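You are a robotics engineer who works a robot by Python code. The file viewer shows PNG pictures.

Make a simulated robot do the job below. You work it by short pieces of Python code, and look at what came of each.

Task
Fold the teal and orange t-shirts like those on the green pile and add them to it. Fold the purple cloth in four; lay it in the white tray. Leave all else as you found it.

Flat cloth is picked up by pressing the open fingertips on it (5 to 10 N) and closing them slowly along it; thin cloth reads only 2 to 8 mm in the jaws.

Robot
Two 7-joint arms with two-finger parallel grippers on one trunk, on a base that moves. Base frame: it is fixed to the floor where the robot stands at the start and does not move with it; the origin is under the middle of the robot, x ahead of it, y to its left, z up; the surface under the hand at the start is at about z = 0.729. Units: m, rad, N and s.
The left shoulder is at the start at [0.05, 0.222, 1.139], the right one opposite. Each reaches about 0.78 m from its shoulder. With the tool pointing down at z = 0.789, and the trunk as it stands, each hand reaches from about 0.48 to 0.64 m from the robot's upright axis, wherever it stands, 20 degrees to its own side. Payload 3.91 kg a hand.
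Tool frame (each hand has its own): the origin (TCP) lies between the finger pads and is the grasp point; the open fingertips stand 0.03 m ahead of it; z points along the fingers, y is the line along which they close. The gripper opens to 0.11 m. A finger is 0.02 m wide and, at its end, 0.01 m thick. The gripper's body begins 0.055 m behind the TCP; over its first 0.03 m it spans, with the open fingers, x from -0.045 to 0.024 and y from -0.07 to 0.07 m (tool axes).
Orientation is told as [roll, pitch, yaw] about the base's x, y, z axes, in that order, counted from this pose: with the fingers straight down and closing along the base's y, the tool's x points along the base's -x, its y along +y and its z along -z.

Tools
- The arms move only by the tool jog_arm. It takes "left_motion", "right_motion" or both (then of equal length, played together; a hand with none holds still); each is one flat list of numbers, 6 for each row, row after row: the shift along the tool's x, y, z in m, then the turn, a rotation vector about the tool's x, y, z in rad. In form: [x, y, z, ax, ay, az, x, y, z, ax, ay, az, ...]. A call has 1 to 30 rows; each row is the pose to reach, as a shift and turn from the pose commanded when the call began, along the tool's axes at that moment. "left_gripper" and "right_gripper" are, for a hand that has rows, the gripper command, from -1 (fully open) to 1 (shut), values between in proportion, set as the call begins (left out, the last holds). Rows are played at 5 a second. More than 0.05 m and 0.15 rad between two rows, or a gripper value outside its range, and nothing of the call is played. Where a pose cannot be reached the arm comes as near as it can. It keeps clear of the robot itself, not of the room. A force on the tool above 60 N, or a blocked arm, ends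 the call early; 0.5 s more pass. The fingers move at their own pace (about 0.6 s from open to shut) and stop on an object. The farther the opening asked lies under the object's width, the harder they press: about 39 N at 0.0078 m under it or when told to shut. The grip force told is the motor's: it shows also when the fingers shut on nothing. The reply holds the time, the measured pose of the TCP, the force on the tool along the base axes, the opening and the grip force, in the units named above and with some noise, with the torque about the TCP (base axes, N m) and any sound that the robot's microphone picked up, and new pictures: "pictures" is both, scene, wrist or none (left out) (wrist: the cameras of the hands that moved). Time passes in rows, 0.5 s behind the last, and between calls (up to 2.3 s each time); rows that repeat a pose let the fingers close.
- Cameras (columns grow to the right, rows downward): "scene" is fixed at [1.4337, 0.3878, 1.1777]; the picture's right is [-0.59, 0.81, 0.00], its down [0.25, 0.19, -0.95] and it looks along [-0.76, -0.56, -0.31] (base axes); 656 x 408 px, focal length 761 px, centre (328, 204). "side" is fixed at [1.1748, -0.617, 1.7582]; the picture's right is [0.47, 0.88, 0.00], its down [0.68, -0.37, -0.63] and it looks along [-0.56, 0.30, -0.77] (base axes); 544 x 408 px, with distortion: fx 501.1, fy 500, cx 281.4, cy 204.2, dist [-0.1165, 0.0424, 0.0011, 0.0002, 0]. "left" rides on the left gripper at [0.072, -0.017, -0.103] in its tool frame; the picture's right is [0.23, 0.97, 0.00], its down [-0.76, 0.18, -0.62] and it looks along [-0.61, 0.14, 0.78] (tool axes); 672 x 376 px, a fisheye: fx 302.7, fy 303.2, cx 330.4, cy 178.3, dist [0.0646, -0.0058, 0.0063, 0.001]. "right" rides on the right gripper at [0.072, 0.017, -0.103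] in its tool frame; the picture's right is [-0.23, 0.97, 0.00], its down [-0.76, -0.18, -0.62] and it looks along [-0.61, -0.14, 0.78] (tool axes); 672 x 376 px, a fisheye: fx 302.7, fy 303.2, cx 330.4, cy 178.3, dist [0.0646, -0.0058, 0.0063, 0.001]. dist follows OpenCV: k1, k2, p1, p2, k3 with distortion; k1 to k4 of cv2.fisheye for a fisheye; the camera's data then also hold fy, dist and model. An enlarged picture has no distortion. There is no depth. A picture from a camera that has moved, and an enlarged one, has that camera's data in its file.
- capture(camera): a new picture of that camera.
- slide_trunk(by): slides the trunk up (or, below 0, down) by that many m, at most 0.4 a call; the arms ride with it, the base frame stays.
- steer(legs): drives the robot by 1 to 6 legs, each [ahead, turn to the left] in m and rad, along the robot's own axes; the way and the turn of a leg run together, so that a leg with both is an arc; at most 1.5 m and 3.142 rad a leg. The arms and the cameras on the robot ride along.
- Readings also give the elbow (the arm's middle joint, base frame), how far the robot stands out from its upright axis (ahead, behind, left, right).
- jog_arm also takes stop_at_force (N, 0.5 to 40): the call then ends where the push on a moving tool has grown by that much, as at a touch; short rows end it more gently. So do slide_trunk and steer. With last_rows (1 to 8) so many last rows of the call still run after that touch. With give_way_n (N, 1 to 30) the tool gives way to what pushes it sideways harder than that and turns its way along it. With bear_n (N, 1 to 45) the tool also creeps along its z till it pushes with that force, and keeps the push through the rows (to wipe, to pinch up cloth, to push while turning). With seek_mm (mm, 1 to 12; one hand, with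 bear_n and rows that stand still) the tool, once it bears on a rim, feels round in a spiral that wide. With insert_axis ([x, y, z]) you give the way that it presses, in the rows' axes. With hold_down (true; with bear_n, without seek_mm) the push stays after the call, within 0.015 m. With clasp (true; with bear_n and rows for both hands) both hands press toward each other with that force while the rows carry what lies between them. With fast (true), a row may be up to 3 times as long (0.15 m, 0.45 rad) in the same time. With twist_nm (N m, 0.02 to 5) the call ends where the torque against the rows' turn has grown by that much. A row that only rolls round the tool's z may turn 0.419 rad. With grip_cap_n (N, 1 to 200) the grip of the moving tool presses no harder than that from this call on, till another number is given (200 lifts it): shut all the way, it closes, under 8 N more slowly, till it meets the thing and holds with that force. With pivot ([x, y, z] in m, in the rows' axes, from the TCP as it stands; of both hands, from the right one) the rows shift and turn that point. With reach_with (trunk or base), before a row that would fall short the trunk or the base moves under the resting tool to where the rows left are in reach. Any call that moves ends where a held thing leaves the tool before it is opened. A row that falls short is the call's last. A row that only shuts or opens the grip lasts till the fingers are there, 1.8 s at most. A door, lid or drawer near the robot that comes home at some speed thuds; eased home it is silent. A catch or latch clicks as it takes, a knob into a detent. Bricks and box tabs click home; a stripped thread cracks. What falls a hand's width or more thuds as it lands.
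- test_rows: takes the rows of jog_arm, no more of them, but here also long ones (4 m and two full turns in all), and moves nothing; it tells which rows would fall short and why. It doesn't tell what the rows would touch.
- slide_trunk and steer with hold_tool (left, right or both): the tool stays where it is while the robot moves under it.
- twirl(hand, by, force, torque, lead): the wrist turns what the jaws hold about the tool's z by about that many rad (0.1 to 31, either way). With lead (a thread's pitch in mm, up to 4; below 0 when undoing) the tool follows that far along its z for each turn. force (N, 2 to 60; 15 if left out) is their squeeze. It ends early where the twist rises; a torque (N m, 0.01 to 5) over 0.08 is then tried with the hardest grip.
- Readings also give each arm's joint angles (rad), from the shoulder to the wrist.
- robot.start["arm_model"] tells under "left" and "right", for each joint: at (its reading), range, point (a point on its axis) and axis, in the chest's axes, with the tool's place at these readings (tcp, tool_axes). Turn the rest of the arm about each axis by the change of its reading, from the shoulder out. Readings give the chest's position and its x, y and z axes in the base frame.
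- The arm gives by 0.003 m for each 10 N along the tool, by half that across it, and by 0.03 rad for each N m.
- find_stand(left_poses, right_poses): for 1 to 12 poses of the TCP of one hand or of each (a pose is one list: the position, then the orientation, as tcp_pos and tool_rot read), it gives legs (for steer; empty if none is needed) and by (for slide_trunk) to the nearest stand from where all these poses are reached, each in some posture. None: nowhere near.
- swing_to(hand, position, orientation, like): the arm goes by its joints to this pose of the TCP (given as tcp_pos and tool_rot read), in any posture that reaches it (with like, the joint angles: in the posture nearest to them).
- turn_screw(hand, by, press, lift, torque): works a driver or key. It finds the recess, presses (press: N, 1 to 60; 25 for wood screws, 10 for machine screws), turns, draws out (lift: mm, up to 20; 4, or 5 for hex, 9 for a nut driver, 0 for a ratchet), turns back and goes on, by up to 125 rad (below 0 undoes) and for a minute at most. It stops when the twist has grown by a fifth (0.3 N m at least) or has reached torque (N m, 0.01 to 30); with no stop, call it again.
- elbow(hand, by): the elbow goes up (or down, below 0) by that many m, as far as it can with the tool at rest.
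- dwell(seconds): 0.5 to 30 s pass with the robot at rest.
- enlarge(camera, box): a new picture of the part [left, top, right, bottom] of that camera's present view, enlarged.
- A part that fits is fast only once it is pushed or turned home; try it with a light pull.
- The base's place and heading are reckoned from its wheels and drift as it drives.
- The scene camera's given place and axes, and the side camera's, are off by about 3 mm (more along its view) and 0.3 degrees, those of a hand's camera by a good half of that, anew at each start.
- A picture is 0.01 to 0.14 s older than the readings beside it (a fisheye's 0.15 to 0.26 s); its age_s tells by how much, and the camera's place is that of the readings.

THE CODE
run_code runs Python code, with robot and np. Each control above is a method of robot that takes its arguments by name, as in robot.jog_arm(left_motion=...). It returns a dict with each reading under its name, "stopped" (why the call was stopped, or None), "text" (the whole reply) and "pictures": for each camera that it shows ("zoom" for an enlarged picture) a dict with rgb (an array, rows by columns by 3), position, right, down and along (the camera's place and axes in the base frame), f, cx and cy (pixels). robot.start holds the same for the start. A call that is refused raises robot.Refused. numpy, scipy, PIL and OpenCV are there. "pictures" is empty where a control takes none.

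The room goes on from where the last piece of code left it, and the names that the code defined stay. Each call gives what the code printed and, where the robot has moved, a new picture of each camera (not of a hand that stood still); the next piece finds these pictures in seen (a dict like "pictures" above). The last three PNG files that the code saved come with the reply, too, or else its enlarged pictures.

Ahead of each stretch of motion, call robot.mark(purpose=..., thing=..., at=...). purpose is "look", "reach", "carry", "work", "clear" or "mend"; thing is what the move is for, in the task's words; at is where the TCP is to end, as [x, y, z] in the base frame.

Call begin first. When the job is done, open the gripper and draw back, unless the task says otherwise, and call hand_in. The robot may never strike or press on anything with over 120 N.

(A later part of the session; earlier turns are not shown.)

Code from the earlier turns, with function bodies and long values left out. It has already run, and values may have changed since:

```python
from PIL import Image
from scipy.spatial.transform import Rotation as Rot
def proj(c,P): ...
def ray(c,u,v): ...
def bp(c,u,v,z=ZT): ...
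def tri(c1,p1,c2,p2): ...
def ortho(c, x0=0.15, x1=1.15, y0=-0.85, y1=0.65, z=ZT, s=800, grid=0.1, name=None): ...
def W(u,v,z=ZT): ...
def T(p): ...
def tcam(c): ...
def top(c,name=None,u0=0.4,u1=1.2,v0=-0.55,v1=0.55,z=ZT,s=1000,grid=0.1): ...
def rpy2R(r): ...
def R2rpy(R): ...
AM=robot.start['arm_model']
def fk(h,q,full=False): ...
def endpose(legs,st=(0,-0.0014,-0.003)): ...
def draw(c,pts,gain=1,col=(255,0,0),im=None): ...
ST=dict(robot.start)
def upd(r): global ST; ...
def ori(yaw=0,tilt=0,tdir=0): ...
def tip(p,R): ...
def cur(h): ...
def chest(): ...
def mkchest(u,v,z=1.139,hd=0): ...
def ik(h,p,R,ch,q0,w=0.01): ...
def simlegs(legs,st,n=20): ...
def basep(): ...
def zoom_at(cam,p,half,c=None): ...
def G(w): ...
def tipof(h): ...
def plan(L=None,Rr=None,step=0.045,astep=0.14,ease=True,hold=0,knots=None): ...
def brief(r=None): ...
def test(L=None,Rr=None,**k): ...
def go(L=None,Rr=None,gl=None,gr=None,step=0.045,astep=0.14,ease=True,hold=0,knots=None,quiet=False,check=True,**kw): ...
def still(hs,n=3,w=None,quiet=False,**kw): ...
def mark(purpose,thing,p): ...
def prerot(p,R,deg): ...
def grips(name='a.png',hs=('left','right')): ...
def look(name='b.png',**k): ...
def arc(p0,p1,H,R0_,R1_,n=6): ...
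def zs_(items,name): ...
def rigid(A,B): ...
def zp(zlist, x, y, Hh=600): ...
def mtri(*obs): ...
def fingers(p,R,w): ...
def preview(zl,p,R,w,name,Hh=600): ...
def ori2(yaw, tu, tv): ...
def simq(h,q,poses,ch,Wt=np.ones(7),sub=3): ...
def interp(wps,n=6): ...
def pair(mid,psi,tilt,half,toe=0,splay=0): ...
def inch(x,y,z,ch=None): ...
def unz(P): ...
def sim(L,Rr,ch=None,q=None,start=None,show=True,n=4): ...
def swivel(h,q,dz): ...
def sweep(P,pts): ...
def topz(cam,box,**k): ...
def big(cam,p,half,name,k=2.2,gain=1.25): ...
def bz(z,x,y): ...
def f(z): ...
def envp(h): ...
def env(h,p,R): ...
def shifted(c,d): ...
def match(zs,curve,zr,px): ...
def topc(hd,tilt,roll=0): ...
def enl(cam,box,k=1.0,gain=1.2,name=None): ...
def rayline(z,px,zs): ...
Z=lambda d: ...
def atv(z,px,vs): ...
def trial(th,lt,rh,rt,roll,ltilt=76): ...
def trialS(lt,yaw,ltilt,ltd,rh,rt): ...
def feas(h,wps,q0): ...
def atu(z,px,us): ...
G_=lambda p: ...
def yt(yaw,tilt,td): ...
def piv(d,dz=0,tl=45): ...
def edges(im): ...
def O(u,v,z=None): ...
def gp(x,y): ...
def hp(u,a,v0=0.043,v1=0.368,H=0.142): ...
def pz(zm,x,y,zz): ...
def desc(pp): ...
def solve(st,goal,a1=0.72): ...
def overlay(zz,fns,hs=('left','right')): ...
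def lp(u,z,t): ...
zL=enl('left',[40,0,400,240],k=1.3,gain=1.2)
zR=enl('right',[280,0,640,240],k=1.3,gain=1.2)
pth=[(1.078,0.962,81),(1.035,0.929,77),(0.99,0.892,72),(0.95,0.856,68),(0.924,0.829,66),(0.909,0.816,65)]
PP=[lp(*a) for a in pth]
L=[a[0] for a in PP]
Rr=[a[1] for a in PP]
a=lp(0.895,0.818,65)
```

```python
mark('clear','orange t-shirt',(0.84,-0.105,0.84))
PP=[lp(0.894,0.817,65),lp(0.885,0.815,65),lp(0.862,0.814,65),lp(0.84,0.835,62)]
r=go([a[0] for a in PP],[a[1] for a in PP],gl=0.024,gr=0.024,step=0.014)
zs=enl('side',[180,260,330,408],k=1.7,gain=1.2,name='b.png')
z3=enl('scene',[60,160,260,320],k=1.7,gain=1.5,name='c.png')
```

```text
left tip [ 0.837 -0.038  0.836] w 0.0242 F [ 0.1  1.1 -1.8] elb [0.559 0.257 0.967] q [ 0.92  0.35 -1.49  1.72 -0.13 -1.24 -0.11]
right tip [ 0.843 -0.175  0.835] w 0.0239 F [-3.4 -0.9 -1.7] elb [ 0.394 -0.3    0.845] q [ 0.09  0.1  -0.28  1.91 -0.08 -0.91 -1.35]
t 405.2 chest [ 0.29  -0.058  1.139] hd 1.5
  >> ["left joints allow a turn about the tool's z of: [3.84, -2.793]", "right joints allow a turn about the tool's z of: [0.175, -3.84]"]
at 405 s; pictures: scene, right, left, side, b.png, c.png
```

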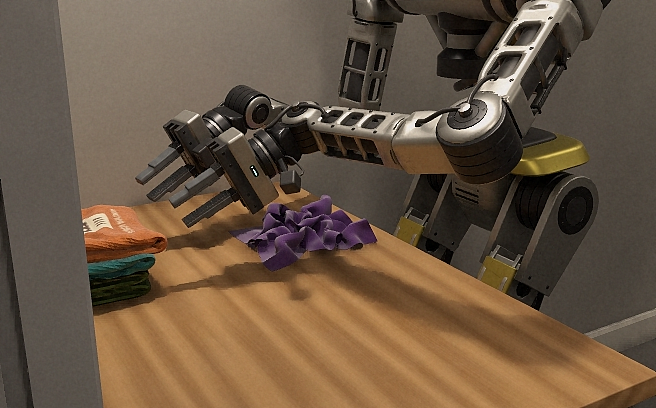

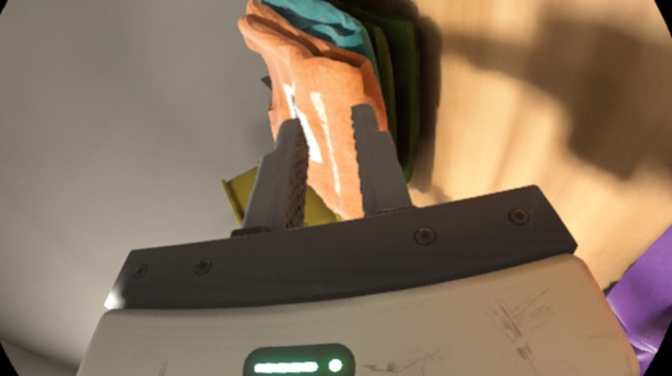

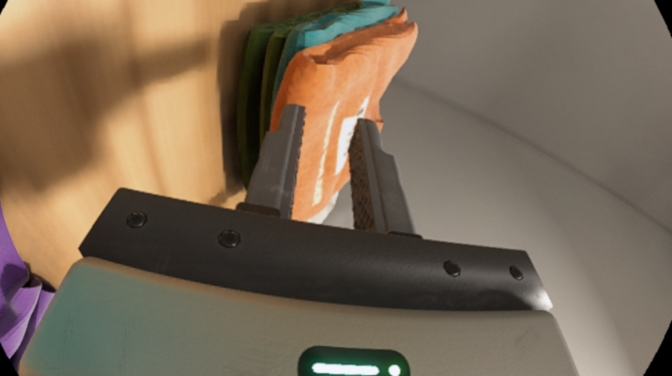

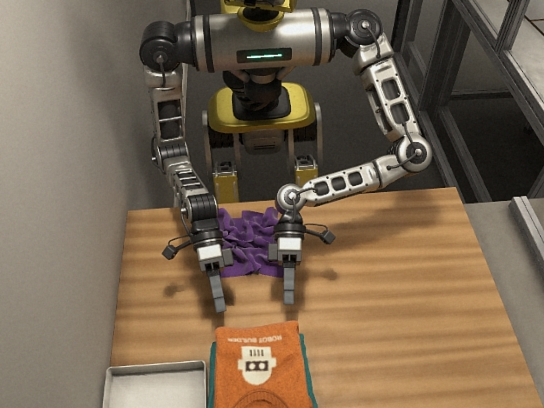

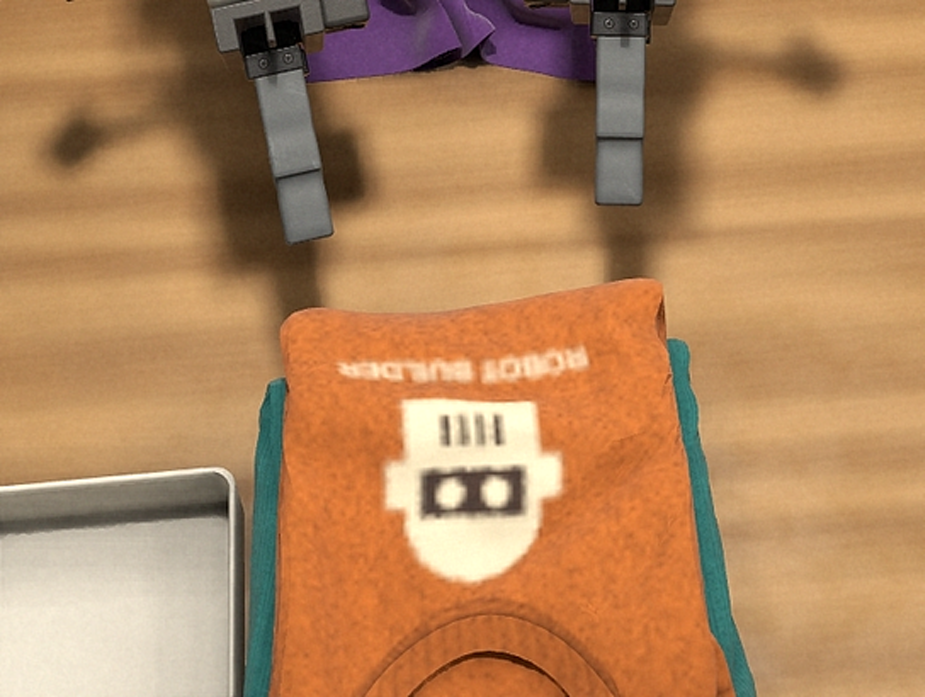

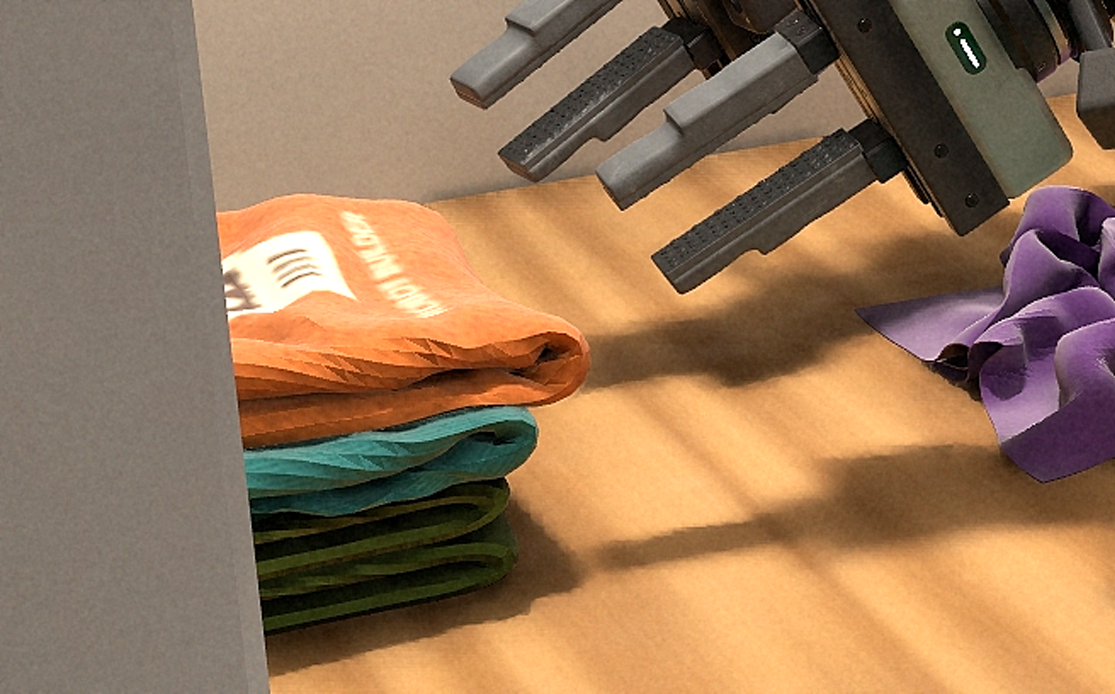

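```python
print(mtri(bz(z3,585,350),bz(zs,660,283)),mtri(bz(z3,432,210),bz(zs,290,315)))
print('text',mtri(bz(z3,432,311),bz(zs,583,358)),mtri(bz(z3,348,217),bz(zs,342,371)))
print('fold L',atv(z3,(589,365),[-0.04,-0.045]),'teal',atv(z3,(537,435),[-0.035,-0.04]),'green',atv(z3,(510,495),[-0.04,-0.045]),atv(z3,(518,545),[-0.04,-0.045]))
zL=enl('left',[230,0,450,130],k=1.3,gain=1.2); zR=enl('right',[220,0,440,130],k=1.3,gain=1.2)
Image.fromarray(np.hstack([zL['im'],zR['im']])).save('a.png'); print(zL['im'].shape)
```

```text
(array([ 0.863, -0.037,  0.804]), [0.0, 0.0]) (array([ 0.861, -0.204,  0.802]), [0.0002, 0.0002])
text (array([ 0.899, -0.076,  0.812]), [0.0003, 0.0003]) (array([ 0.896, -0.181,  0.813]), [0.0008, 0.0008])
fold L [[0.861, -0.04, 0.798], [0.859, -0.045, 0.796]] teal [[0.881, -0.035, 0.78], [0.88, -0.04, 0.778]] green [[0.89, -0.04, 0.759], [0.888, -0.045, 0.757]] [[0.888, -0.04, 0.742], [0.887, -0.045, 0.74]]
(874, 874, 3)
at 405 s; pictures: a.png
```

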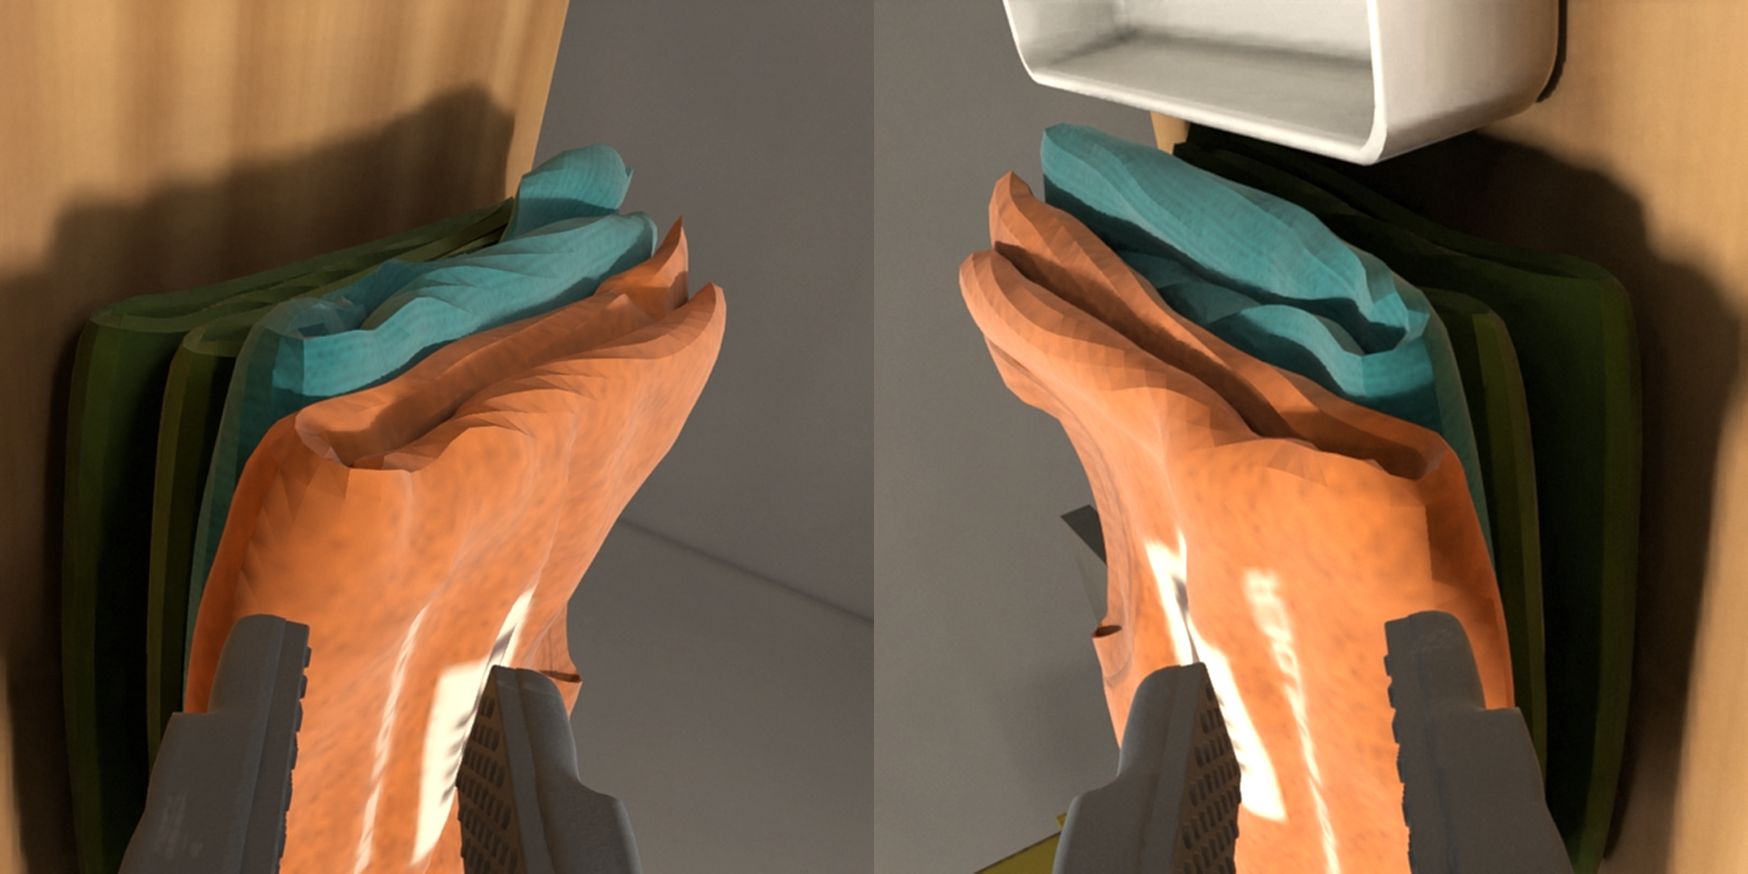

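```python
def lp2(u,z,t,half=0.06): return pair((u,-0.104+0.022*(u-0.92),z),1.2,t,half,toe=9)
mark('work','orange t-shirt',(0.882,-0.105,0.801))
PP=[lp2(0.838,0.812,65),lp2(0.846,0.802,65)]
L=[a[0] for a in PP];Rr=[a[1] for a in PP]; sim(L,Rr)
r=go(L,Rr,gl=0,gr=0,step=0.012,quiet=True)
a=lp2(0.882,0.801,65)
r=go([a[0]],[a[1]],step=0.008)
zs=enl('side',[180,260,330,408],k=1.7,gain=1.2,name='b.png')
z3=enl('scene',[60,160,260,320],k=1.7,gain=1.5,name='c.png')
```

```text
left elbow v 0.248..0.256 zmin 0.954 err 0.0000 0.000 end q [ 0.87  0.32 -1.54  1.59 -0.26 -1.12 -0.03] elb [0.553 0.248 0.954]
right elbow v -0.299..-0.294 zmin 0.843 err 0.0000 0.000 end q [ 0.05  0.07 -0.29  1.79 -0.14 -0.7  -1.33] elb [ 0.383 -0.294  0.843]
left tip [ 0.88  -0.046  0.801] w 0.0 F [0.  2.  1.3] elb [0.562 0.235 0.96 ] q [ 0.9   0.28 -1.5   1.45 -0.22 -1.02 -0.05]
right tip [ 0.883 -0.165  0.8  ] w 0.0006 F [-2.4 -2.5 -1.1] elb [ 0.417 -0.292  0.85 ] q [ 0.17  0.07 -0.29  1.65 -0.1  -0.68 -1.34]
t 408.9 chest [ 0.29  -0.058  1.139] hd 1.5
  >> ["left joints allow a turn about the tool's z of: [3.84, -2.618]", "right joints allow a turn about the tool's z of: [0.349, -3.84]"]
at 409 s; pictures: scene, right, left, side, b.png, c.png
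```

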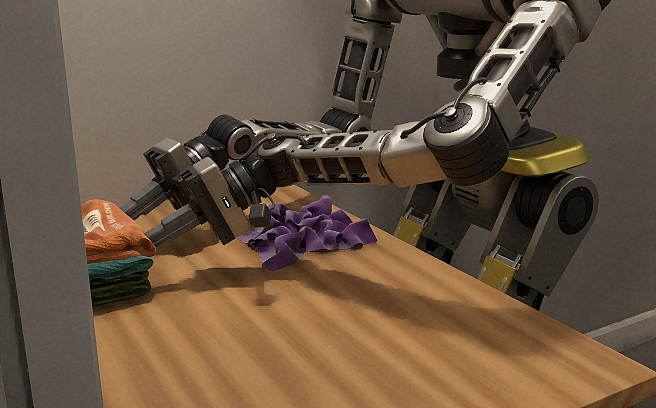

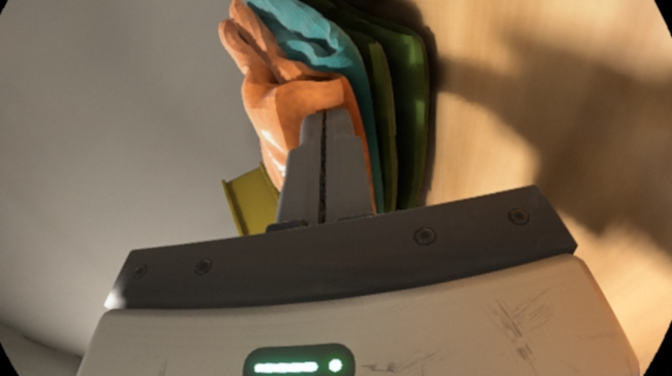

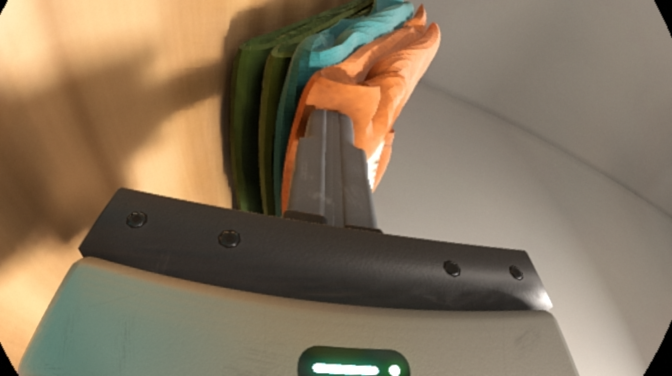

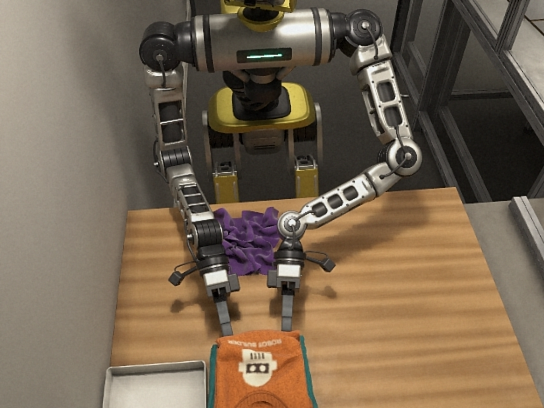

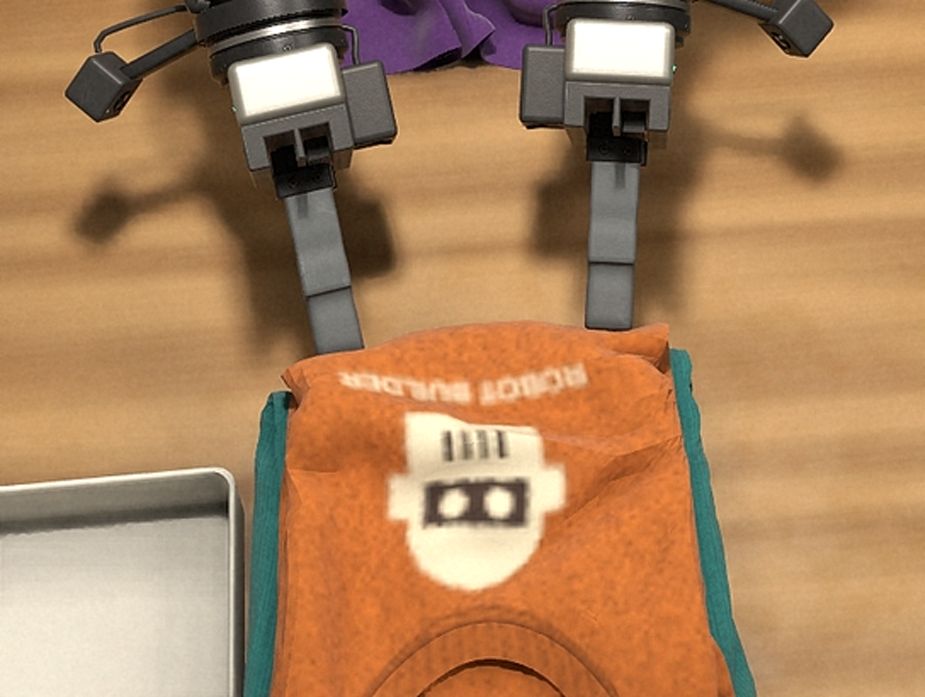

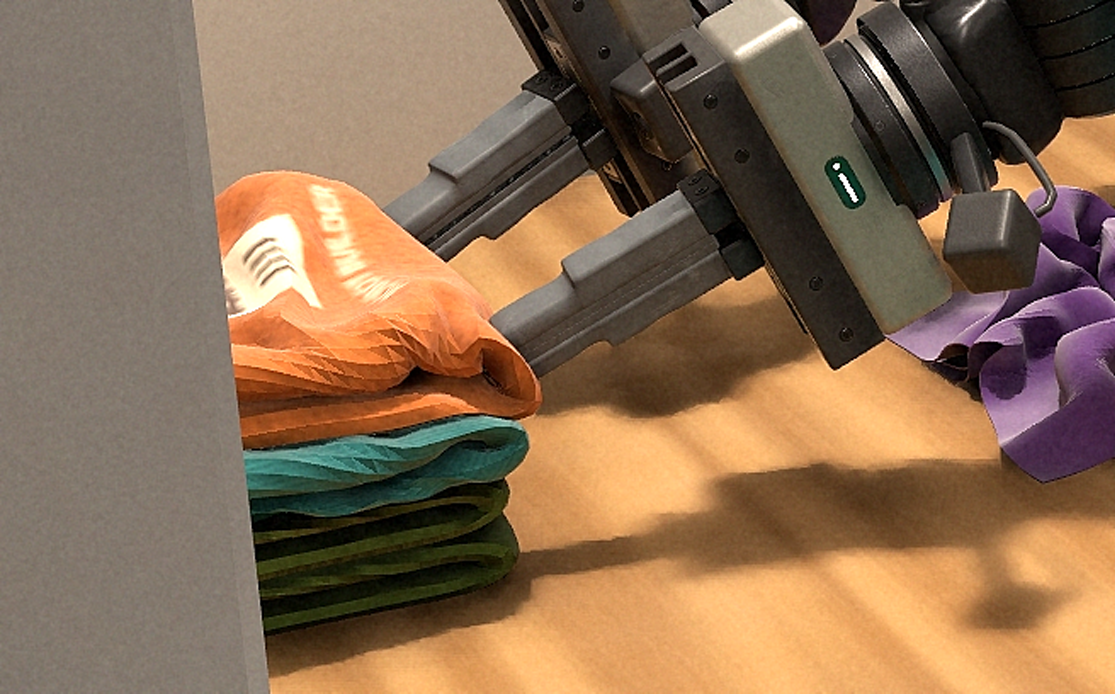

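```python
print(ST['trunk travel left (down, up)'],ST['stands out'])
for h in ('left','right'):
    print(h,np.round(AM[h]['range'],2).tolist())
    P,Rt,pts,ax=fk(h,ST[h+'_joint angles'],True); print(np.round(pts,3).tolist(),P.round(3))
    print([round(float(np.linalg.norm(pts[i]-pts[j])),3) for i,j in ((1,3),(3,5))],np.linalg.norm(P-pts[5]))
```

```text
[-0.381, 0.102] [0.6, 0.29, 0.34, 0.29]
left [[-1.15, 2.97], [-0.4, 2.57], [-2.57, 2.57], [0.03, 2.51], [-2.86, 2.86], [-2.01, 2.01], [-3.0, 3.0]]
[[0.05, 0.158, 0.0], [0.05, 0.222, 0.0], [0.117, 0.247, -0.053], [0.28, 0.285, -0.179], [0.326, 0.208, -0.208], [0.394, 0.028, -0.245], [0.443, 0.02, -0.268]] [ 0.563 -0.001 -0.326]
[0.298, 0.289] 0.19000002351433212
right [[-1.15, 2.97], [-0.4, 2.57], [-2.57, 2.57], [0.03, 2.51], [-2.86, 2.86], [-2.01, 2.01], [-3.0, 3.0]]
[[0.05, -0.158, 0.0], [0.05, -0.222, 0.0], [0.065, -0.228, -0.088], [0.119, -0.237, -0.29], [0.21, -0.212, -0.289], [0.392, -0.155, -0.245], [0.442, -0.147, -0.269]] [ 0.563 -0.129 -0.326]
[0.298, 0.289] 0.19000042061917824
at 409 s; pictures: none, as the robot has not moved
```

```python
print(pz(z3,1043,482,0.731),pz(z3,857,310,0.731))
def tr_(L,Rr):
    rows={}
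    for h,w in (('left',L),('right',Rr)):
        if not w: continue
        p0,Q=cur(h); out=[]; 
        for p,R in w: out.append(np.r_[Q.T@(tip(p,R)-p0),Rot.from_matrix(Q.T@R).as_rotvec()])
        rows[h+'_motion']=[float(x) for x in np.ravel(out)]
    return robot.test_rows(**rows)['text']
h0=pair((0.80,-0.11,0.85),0,35,0.08,toe=4); h1=pair((0.69,-0.115,0.74),0,0,0.085)
print(tr_([h0[0],h1[0]],[h0[1],h1[1]])); sim([h0[0],h1[0]],[h0[1],h1[1]])
for uu in (0.58,0.64):
  for vv in (-0.16,-0.20,-0.24):
    for yw in (-180,0):
        w=[h0[0],h1[0],((uu+0.12,vv,0.74),ori2(yw,0,0))]
        t=tr_(w,[h0[1],((0.75,-0.36,0.9),h0[1][1]),((0.6,-0.38,0.9),h0[1][1])])
        print('L',uu+0.12,vv,yw,t[:150])
```

```text
[ 0.711 -0.022  0.731] [ 0.697 -0.21   0.731]
every row is in reach
left elbow v 0.229..0.252 zmin 0.960 err 0.0000 0.000 end q [ 0.89  0.26 -1.31  1.56  0.92 -1.61 -0.4 ] elb [0.563 0.229 0.96 ]
right elbow v -0.348..-0.267 zmin 0.850 err 0.0000 0.000 end q [ 0.33  0.28 -0.49  1.8   0.42 -1.95 -0.97] elb [ 0.459 -0.348  0.871]
L 0.7 -0.16 -180 right hand would fall short: row 3 (row 3: joint 4 at its end (1 is at the shoulder); short by 0.058 m and 0.0 rad; the last pose is in reach with the
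L 0.7 -0.16 0 right hand would fall short: row 3 (row 3: joint 4 at its end (1 is at the shoulder); short by 0.058 m and 0.0 rad; the last pose is in reach with the
L 0.7 -0.2 -180 right hand would fall short: row 3 (row 3: joint 4 at its end (1 is at the shoulder); short by 0.058 m and 0.0 rad; the last pose is in reach with the
L 0.7 -0.2 0 right hand would fall short: row 3 (row 3: joint 4 at its end (1 is at the shoulder); short by 0.058 m and 0.0 rad; the last pose is in reach with the
L 0.7 -0.24 -180 left hand would fall short: row 3 (row 3: the arm would meet the robot's body; short by 0.021 m and 0.157 rad; no clear posture reaches the last pose 
L 0.7 -0.24 0 left hand would fall short: row 3 (row 3: joint 2 at its end (1 is at the shoulder); short by 0.026 m and 0.209 rad; no clear posture reaches the last
L 0.76 -0.16 -180 right hand would fall short: row 3 (row 3: joint 4 at its end (1 is at the shoulder); short by 0.058 m and 0.0 rad; the last pose is in reach with the
L 0.76 -0.16 0 right hand would fall short: row 3 (row 3: joint 4 at its end (1 is at the shoulder); short by 0.058 m and 0.0 rad; the last pose is in reach with the
L 0.76 -0.2 -180 left hand would fall short: row 3 (row 3: joint 2 at its end (1 is at the shoulder); short by 0.015 m and 0.14 rad; the last pose is in reach with the
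L 0.76 -0.2 0 left hand would fall short: row 3 (row 3: joint 2 at its end (1 is at the shoulder); short by 0.017 m and 0.122 rad; the last pose is in reach with th
L 0.76 -0.24 -180 left hand would fall short: row 3 (row 3: joint 2 at its end (1 is at the shoulder); short by 0.046 m and 0.349 rad; no clear posture reaches the last
L 0.76 -0.24 0 left hand would fall short: row 3 (row 3: the arm would meet the robot's body; short by 0.063 m and 0.471 rad; no clear posture reaches the last pose
at 409 s; pictures: scene, side
```

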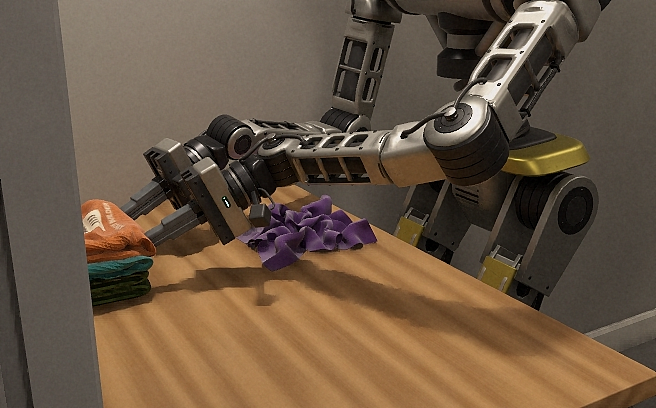

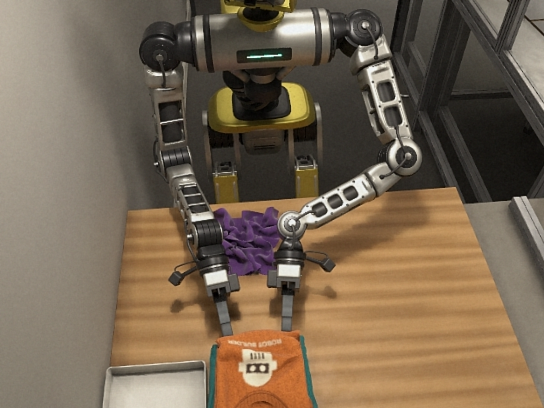

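```python
def simq2(L,Rr,ch,q):
    res=sim(L,Rr,ch=ch,q=q); return {**q,**res}
for back,hd,VC_ in ((0.11,1.5,-0.05),(0.11,9,-0.03)):
    print('=== back',back,'hd',hd)
    chb=mkchest(0.29-back,-0.06,1.139,hd); q={h:ST[h+'_joint angles'] for h in ('left','right')}
    S=[pair((0.72,-0.10,0.82),0,25,0.08),pair((0.69,-0.103,0.735),0,0,0.085)]
    q=simq2([a[0] for a in S],[a[1] for a in S],chb,q)
    S=[pair((0.69,-0.09,0.83),0,15,0.11),pair((0.66,VC_,1.03),0,55,0.135),pair((0.60,VC_,0.99),0,45,0.135),pair((0.74,VC_,0.88),0,20,0.135),pair((0.66,VC_,0.85),0,25,0.135),pair((0.59,VC_,0.745),0,35,0.135)]
    for a in S: q=simq2([a[0]],[a[1]],chb,q)
    print('-- second fold')
    chb=mkchest(0.285,-0.058,1.139,hd)
    for lf in (True,):
        qq=dict(q)
        for vv,zz in ((VC_+0.125,0.735),(VC_,0.85),(VC_-0.12,0.745)):
            qq=simq2([((0.70,vv,zz),ori2(-180,5,0))],[((0.585,vv,zz),ori2(0,18,0))],chb,qq)
```

```text
=== back 0.11 hd 1.5
left elbow v 0.181..0.239 zmin 0.974 err 0.0000 0.000 end q [ 1.04  0.1  -1.27  1.    1.01 -1.47 -0.74] elb [0.484 0.181 0.994]
right elbow v -0.286..-0.248 zmin 0.852 err 0.0000 0.000 end q [ 0.58 -0.09 -0.16  1.25  0.02 -1.83 -1.36] elb [ 0.413 -0.248  0.901]
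left elbow v 0.206..0.262 zmin 0.997 err 0.0000 0.000 end q [ 1.1   0.38 -1.24  1.56  0.9  -1.56 -0.52] elb [0.477 0.262 1.015]
right elbow v -0.258..-0.250 zmin 0.888 err 0.0000 0.000 end q [ 0.5  -0.05 -0.18  1.7  -0.01 -1.95 -1.36] elb [ 0.396 -0.258  0.888]
left elbow v 0.293..0.358 zmin 1.028 err 0.0000 0.000 end q [ 1.24  0.75 -1.15  2.33  0.56 -1.69 -0.29] elb [0.44  0.358 1.071]
right elbow v -0.261..-0.259 zmin 0.882 err 0.0000 0.000 end q [ 0.52 -0.03 -0.37  2.35 -0.21 -1.94 -1.31] elb [ 0.399 -0.261  0.89 ]
left elbow v 0.359..0.360 zmin 1.059 err 0.0000 0.000 end q [ 1.18  0.76 -1.15  2.46  0.69 -1.81 -0.2 ] elb [0.434 0.36  1.059]
right elbow v -0.260..-0.172 zmin 0.876 err 0.0073 0.002 end q [ 0.27 -0.35 -0.31  2.47 -0.51 -1.98 -1.65] elb [ 0.326 -0.172  0.876]
left elbow v 0.297..0.356 zmin 1.045 err 0.0000 0.000 end q [ 1.19  0.5  -1.18  1.53  0.95 -1.52 -0.68] elb [0.474 0.297 1.045]
right elbow v -0.182..-0.170 zmin 0.885 err 0.0000 0.000 end q [ 0.66 -0.33  0.06  1.57 -0.35 -1.86 -1.61] elb [ 0.423 -0.182  0.929]
left elbow v 0.310..0.339 zmin 1.020 err 0.0000 0.000 end q [ 1.04  0.67 -1.24  1.94  0.78 -1.52 -0.43] elb [0.434 0.339 1.02 ]
right elbow v -0.179..-0.174 zmin 0.879 err 0.0000 0.000 end q [ 0.3  -0.36 -0.06  1.97 -0.38 -1.83 -1.64] elb [ 0.335 -0.174  0.879]
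left elbow v 0.346..0.356 zmin 0.968 err 0.0000 0.000 end q [ 0.73  0.75 -1.44  2.08  0.21 -1.33 -0.16] elb [0.375 0.356 0.968]
right elbow v -0.199..-0.177 zmin 0.855 err 0.0000 0.000 end q [-0.24 -0.27 -0.16  2.1  -0.33 -1.26 -1.54] elb [ 0.184 -0.199  0.857]
-- second fold
left elbow v 0.323..0.367 zmin 0.995 err 0.0000 0.000 end q [ 1.21  0.6  -1.73  1.74  1.11 -1.24 -1.91] elb [0.565 0.323 1.045]
right elbow v -0.160..-0.150 zmin 0.870 err 0.0000 0.000 end q [ 0.01 -0.39 -0.93  1.58 -0.49 -1.7   0.86] elb [ 0.352 -0.15   0.87 ]
left elbow v 0.231..0.304 zmin 1.054 err 0.0000 0.000 end q [ 1.39  0.26 -1.59  1.69  1.3  -1.51 -1.73] elb [0.615 0.231 1.086]
right elbow v -0.175..-0.161 zmin 0.860 err 0.0178 0.005 end q [-0.15 -0.36 -0.76  2.2  -0.64 -1.99  0.37] elb [ 0.311 -0.161  0.867]
left elbow v 0.099..0.200 zmin 1.031 err 0.0000 0.000 end q [ 1.2  -0.18 -1.71  1.13  1.17 -1.34 -1.78] elb [0.599 0.099 1.031]
right elbow v -0.253..-0.185 zmin 0.853 err 0.0000 0.000 end q [-0.34 -0.07 -0.4   2.29 -0.3  -1.69  0.27] elb [ 0.26  -0.253  0.853]
=== back 0.11 hd 9
left elbow v 0.150..0.261 zmin 0.974 err 0.0000 0.000 end q [ 1.08 -0.13 -1.29  0.75  0.99 -1.43 -0.88] elb [0.461 0.15  1.006]
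right elbow v -0.273..-0.250 zmin 0.851 err 0.0000 0.000 end q [ 0.48  0.01 -0.07  1.41  0.05 -1.89 -1.34] elb [ 0.417 -0.25   0.884]
left elbow v 0.182..0.246 zmin 1.005 err 0.0000 0.000 end q [ 1.13  0.19 -1.27  1.41  0.89 -1.54 -0.61] elb [0.455 0.246 1.018]
right elbow v -0.262..-0.253 zmin 0.876 err 0.0000 0.000 end q [ 0.43  0.05 -0.08  1.83  0.02 -2.   -1.34] elb [ 0.405 -0.262  0.876]
left elbow v 0.286..0.368 zmin 1.028 err 0.0000 0.000 end q [ 1.24  0.65 -1.16  2.24  0.56 -1.59 -0.38] elb [0.403 0.368 1.067]
right elbow v -0.396..-0.307 zmin 0.883 err 0.0000 0.000 end q [ 0.85  0.6  -0.74  2.43  0.3  -2.01 -0.52] elb [ 0.486 -0.396  0.983]
left elbow v 0.370..0.375 zmin 1.056 err 0.0000 0.000 end q [ 1.19  0.68 -1.16  2.37  0.69 -1.72 -0.31] elb [0.393 0.375 1.056]
right elbow v -0.425..-0.416 zmin 1.012 err 0.0113 0.002 end q [ 1.11  0.74 -1.08  2.51  0.65 -2.   -0.1 ] elb [ 0.502 -0.425  1.045]
left elbow v 0.293..0.364 zmin 1.047 err 0.0000 0.000 end q [ 1.22  0.35 -1.21  1.38  0.96 -1.48 -0.8 ] elb [0.449 0.293 1.048]
right elbow v -0.433..-0.402 zmin 1.031 err 0.0000 0.000 end q [ 1.08  0.65 -1.07  1.69  0.9  -1.61 -0.55] elb [ 0.51  -0.402  1.031]
left elbow v 0.308..0.342 zmin 1.018 err 0.0000 0.000 end q [ 1.07  0.55 -1.26  1.83  0.8  -1.48 -0.55] elb [0.404 0.342 1.018]
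right elbow v -0.436..-0.412 zmin 1.009 err 0.0000 0.000 end q [ 0.92  0.78 -1.13  2.07  0.73 -1.62 -0.3 ] elb [ 0.476 -0.436  1.009]
left elbow v 0.350..0.362 zmin 0.964 err 0.0000 0.000 end q [ 0.77  0.67 -1.45  2.    0.26 -1.27 -0.29] elb [0.338 0.362 0.964]
right elbow v -0.449..-0.442 zmin 0.960 err 0.0000 0.000 end q [ 0.61  0.8  -1.37  2.16  0.13 -1.46 -0.04] elb [ 0.424 -0.449  0.96 ]
-- second fold
left elbow v 0.327..0.372 zmin 0.992 err 0.0000 0.000 end q [ 1.24  0.47 -1.75  1.63  1.16 -1.23 -2.04] elb [0.535 0.327 1.046]
right elbow v -0.375..-0.173 zmin 0.863 err 0.0000 0.000 end q [ 0.28 -0.23 -1.09  1.59 -0.16 -1.82  1.22] elb [ 0.442 -0.173  0.866]
left elbow v 0.241..0.310 zmin 1.056 err 0.0000 0.000 end q [ 1.41  0.16 -1.61  1.6   1.32 -1.49 -1.84] elb [0.585 0.241 1.09 ]
right elbow v -0.192..-0.151 zmin 0.861 err 0.0170 0.005 end q [-0.18 -0.38 -0.72  2.23 -0.71 -1.98  0.41] elb [ 0.315 -0.153  0.87 ]
left elbow v 0.108..0.211 zmin 1.034 err 0.0000 0.000 end q [ 1.2  -0.29 -1.74  1.05  1.2  -1.32 -1.88] elb [0.572 0.108 1.034]
right elbow v -0.253..-0.178 zmin 0.859 err 0.0000 0.000 end q [-0.41 -0.09 -0.36  2.34 -0.35 -1.67  0.34] elb [ 0.264 -0.253  0.86 ]
at 409 s; pictures: none, as the robot has not moved
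```

```python
def emu(w,chb):
    cp,cR=chest(); M=cR@chb[1].T
    return [(cp+M@(np.array(p)-chb[0]),M@R) for p,R in w]
for dz,back in ((0.10,0.08),(0.06,0.08)):
    hd=1.5;VC_=-0.06
    print('=== dz',dz,'back',back)
    chb=mkchest(0.29-back,-0.06,1.139+dz,hd); q={h:ST[h+'_joint angles'] for h in ('left','right')}
    S=[pair((0.72,-0.10,0.84),0,25,0.08),pair((0.69,-0.103,0.735),0,0,0.085)]
    q=simq2([a[0] for a in S],[a[1] for a in S],chb,q)
    S2=[pair((0.69,-0.09,0.83),0,20,0.11),pair((0.68,VC_,1.03),0,55,0.135),pair((0.61,VC_,0.99),0,45,0.135),pair((0.75,VC_,0.88),0,20,0.135),pair((0.68,VC_,0.85),0,25,0.135),pair((0.61,VC_,0.745),0,35,0.135)]
    for a in S2: q=simq2([a[0]],[a[1]],chb,q)
    print(tr_(emu([a[0] for a in S+S2],chb),emu([a[1] for a in S+S2],chb))[:300])
    print('-- second fold')
    chb=mkchest(0.29,-0.058,1.139+dz,hd)
    qq=dict(q); L=[];Rr=[]
    for vv,zz in ((VC_+0.125,0.735),(VC_,0.84),(VC_-0.12,0.745)):
        L.append(((0.72,vv,zz),ori2(-180,10,0)));Rr.append(((0.61,vv,zz),ori2(0,22,0)))
        qq=simq2(L[-1:],Rr[-1:],chb,qq)
    a=pair((0.66,VC_,0.80),0,20,0.135)
    print(tr_(emu([a[0]]+L,chb),emu([a[1]]+Rr,chb))[:600])
```

```text
=== dz 0.1 back 0.08
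left elbow v 0.164..0.238 zmin 1.056 err 0.0000 0.000 end q [ 0.89  0.05 -1.35  0.84  0.94 -1.25 -0.78] elb [0.489 0.164 1.056]
right elbow v -0.286..-0.251 zmin 0.949 err 0.0001 0.000 end q [ 0.44 -0.08 -0.18  1.11  0.01 -1.56 -1.35] elb [ 0.409 -0.251  0.979]
left elbow v 0.200..0.271 zmin 1.057 err 0.0000 0.000 end q [ 0.92  0.41 -1.39  1.6   0.65 -1.35 -0.4 ] elb [0.476 0.271 1.071]
right elbow v -0.269..-0.255 zmin 0.952 err 0.0000 0.000 end q [ 0.21 -0.02 -0.22  1.72 -0.06 -1.6  -1.33] elb [ 0.347 -0.269  0.952]
left elbow v 0.300..0.357 zmin 1.084 err 0.0001 0.000 end q [ 1.03  0.75 -1.35  2.31  0.22 -1.56 -0.18] elb [0.449 0.357 1.124]
right elbow v -0.278..-0.272 zmin 0.945 err 0.0001 0.000 end q [ 0.12  0.02 -0.35  2.35 -0.27 -1.55 -1.3 ] elb [ 0.32  -0.278  0.946]
left elbow v 0.359..0.361 zmin 1.108 err 0.0000 0.000 end q [ 0.94  0.77 -1.39  2.44  0.29 -1.68 -0.12] elb [0.436 0.361 1.108]
right elbow v -0.280..-0.278 zmin 0.941 err 0.0000 0.000 end q [-0.05  0.02 -0.4   2.48 -0.3  -1.69 -1.29] elb [ 0.27  -0.28   0.941]
left elbow v 0.294..0.355 zmin 1.107 err 0.0000 0.000 end q [ 1.04  0.49 -1.31  1.5   0.83 -1.33 -0.6 ] elb [0.488 0.294 1.107]
right elbow v -0.271..-0.254 zmin 0.943 err 0.0000 0.000 end q [ 0.45 -0.07 -0.18  1.56 -0.06 -1.67 -1.37] elb [ 0.413 -0.254  0.981]
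left elbow v 0.304..0.327 zmin 1.085 err 0.0000 0.000 end q [ 0.9   0.62 -1.38  1.81  0.59 -1.31 -0.37] elb [0.45  0.327 1.085]
right elbow v -0.264..-0.256 zmin 0.947 err 0.0000 0.000 end q [ 0.14 -0.03 -0.23  1.86 -0.11 -1.58 -1.33] elb [ 0.326 -0.264  0.947]
left elbow v 0.327..0.331 zmin 1.031 err 0.0000 0.000 end q [ 0.6   0.63 -1.53  1.78  0.01 -1.14 -0.06] elb [0.392 0.327 1.031]
right elbow v -0.285..-0.271 zmin 0.941 err 0.0000 0.000 end q [-0.25  0.03 -0.29  1.82 -0.26 -0.99 -1.19] elb [ 0.211 -0.285  0.946]
every row is in reach
-- second fold
left elbow v 0.277..0.334 zmin 1.057 err 0.0000 0.000 end q [ 1.17  0.42 -2.01  1.47  0.99 -0.92 -1.8 ] elb [0.585 0.277 1.122]
right elbow v -0.195..-0.151 zmin 0.961 err 0.0000 0.000 end q [-0.07 -0.4  -0.76  1.3  -0.63 -1.28  0.88] elb [ 0.338 -0.151  0.97 ]
left elbow v 0.202..0.263 zmin 1.131 err 0.0000 0.000 end q [ 1.32  0.16 -1.87  1.52  1.14 -1.2  -1.67] elb [0.619 0.202 1.159]
right elbow v -0.213..-0.170 zmin 0.952 err 0.0000 0.000 end q [-0.2  -0.19 -0.68  2.02 -0.5  -1.63  0.52] elb [ 0.301 -0.213  0.952]
left elbow v 0.050..0.169 zmin 1.094 err 0.0000 0.000 end q [ 1.03 -0.36 -1.91  0.71  1.14 -1.05 -1.87] elb [0.568 0.05  1.094]
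right elbow v -0.308..-0.238 zmin 0.948 err 0.0000 0.000 end q [-0.33  0.12 -0.42  1.97 -0.2  -1.28  0.48] elb [ 0.269 -0.308  0.952]
every row is in reach
=== dz 0.06 back 0.08
left elbow v 0.184..0.241 zmin 1.025 err 0.0000 0.000 end q [ 0.93  0.11 -1.32  1.01  0.95 -1.37 -0.71] elb [0.496 0.184 1.025]
right elbow v -0.286..-0.250 zmin 0.910 err 0.0000 0.000 end q [ 0.44 -0.08 -0.17  1.25  0.   -1.7  -1.35] elb [ 0.409 -0.25   0.939]
left elbow v 0.214..0.276 zmin 1.028 err 0.0000 0.000 end q [ 0.96  0.43 -1.34  1.68  0.7  -1.44 -0.4 ] elb [0.482 0.276 1.044]
right elbow v -0.266..-0.254 zmin 0.917 err 0.0000 0.000 end q [ 0.26 -0.03 -0.22  1.81 -0.05 -1.73 -1.34] elb [ 0.361 -0.266  0.917]
left elbow v 0.302..0.355 zmin 1.057 err 0.0001 0.000 end q [ 1.11  0.74 -1.27  2.34  0.35 -1.63 -0.22] elb [0.46  0.355 1.1  ]
right elbow v -0.272..-0.268 zmin 0.913 err 0.0001 0.000 end q [ 0.26  0.   -0.35  2.39 -0.25 -1.72 -1.32] elb [ 0.36  -0.272  0.916]
left elbow v 0.356..0.357 zmin 1.084 err 0.0000 0.000 end q [ 1.03  0.75 -1.3   2.49  0.43 -1.77 -0.13] elb [0.45  0.357 1.084]
right elbow v -0.272..-0.206 zmin 0.907 err 0.0073 0.001 end q [ 0.03 -0.23 -0.33  2.5  -0.42 -1.79 -1.55] elb [ 0.291 -0.206  0.911]
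left elbow v 0.298..0.354 zmin 1.079 err 0.0000 0.000 end q [ 1.09  0.51 -1.25  1.56  0.87 -1.42 -0.61] elb [0.492 0.298 1.079]
right elbow v -0.204..-0.199 zmin 0.917 err 0.0000 0.000 end q [ 0.49 -0.24 -0.01  1.62 -0.26 -1.77 -1.56] elb [ 0.418 -0.204  0.954]
left elbow v 0.308..0.332 zmin 1.056 err 0.0000 0.000 end q [ 0.94  0.64 -1.32  1.89  0.65 -1.41 -0.38] elb [0.455 0.332 1.056]
right elbow v -0.204..-0.203 zmin 0.918 err 0.0000 0.000 end q [ 0.16 -0.25 -0.09  1.94 -0.28 -1.67 -1.56] elb [ 0.33  -0.204  0.918]
left elbow v 0.336..0.340 zmin 1.004 err 0.0000 0.000 end q [ 0.64  0.68 -1.51  1.92  0.07 -1.23 -0.1 ] elb [0.396 0.339 1.004]
right elbow v -0.227..-0.208 zmin 0.908 err 0.0000 0.000 end q [-0.3  -0.18 -0.15  1.96 -0.28 -1.07 -1.46] elb [ 0.197 -0.227  0.914]
right hand would fall short: row 5 (row 5: joint 4 at its end (1 is at the shoulder); short by 0.011 m and 0.017 rad; another posture of the arm reaches the last pose; with reach_with the robot looks for a place from which the rows are in reach)
-- second fold
left elbow v 0.296..0.346 zmin 1.030 err 0.0000 0.000 end q [ 1.19  0.49 -1.9   1.59  0.99 -1.04 -1.82] elb [0.58  0.296 1.091]
right elbow v -0.163..-0.150 zmin 0.930 err 0.0000 0.000 end q [-0.08 -0.4  -0.8   1.43 -0.62 -1.4   0.83] elb [ 0.335 -0.15   0.93 ]
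left elbow v 0.213..0.279 zmin 1.099 err 0.0000 0.000 end q [ 1.34  0.2  -1.76  1.59  1.15 -1.32 -1.68] elb [0.62  0.213 1.127]
right elbow v -0.201..-0.166 zmin 0.913 err 0.0000 0.000 end q [-0.16 -0.22 -0.71  2.11 -0.52 -1.77  0.48] elb [ 0.312 -0.201  0.913]
left elbow v 0.070..0.181 zmin 1.069 err 0.0000 0.000 end q [ 1.11 -0.28 -1.83  0.9   1.1  -1.16 -1.8 ] elb [0.585 0.07  1.069]
right elbow v -0.300..-0.227 zmin 0.908 err 0.0000 0.000 end q [-0.33  0.09 -0.41  2.11 -0.21 -1.42  0.43] elb [ 0.268 -0.3    0.912]
every row is in reach
at 409 s; pictures: scene, side
```

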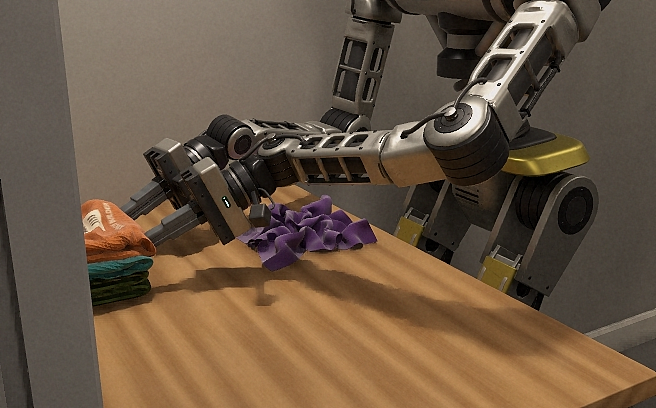

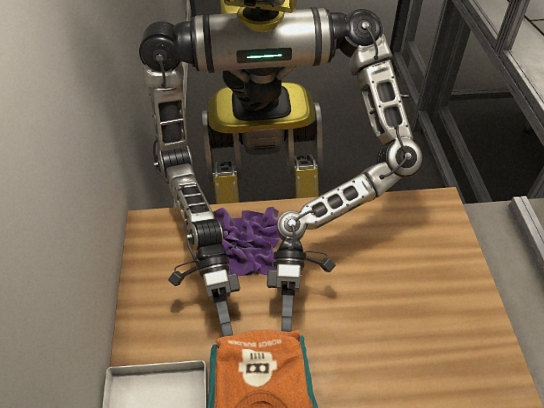

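```python
mark('clear','orange t-shirt',(0.80,-0.105,0.90))
r=upd(robot.steer(legs=[[-0.08,0.0]]))
r=upd(robot.slide_trunk(by=0.098)); brief(r)
zs=enl('side',[180,260,330,408],k=1.7,gain=1.2,name='b.png')
z3=enl('scene',[60,160,260,320],k=1.7,gain=1.5,name='c.png')
zp=enl('scene',[215,180,390,290],k=1.8,gain=1.5,name='a.png')
```

```text
left tip [ 0.802 -0.046  0.899] w 0.0 F [0.3 1.5 1.1] elb [0.482 0.234 1.057] q [ 0.9   0.28 -1.5   1.45 -0.23 -1.01 -0.04]
right tip [ 0.805 -0.166  0.898] w 0.0006 F [-1.7 -1.9 -0.9] elb [ 0.339 -0.293  0.947] q [ 0.17  0.07 -0.29  1.65 -0.1  -0.68 -1.34]
t 412.2 chest [ 0.212 -0.06   1.237] hd 1.9
at 412 s; pictures: scene, right, left, side, b.png, c.png, a.png
```

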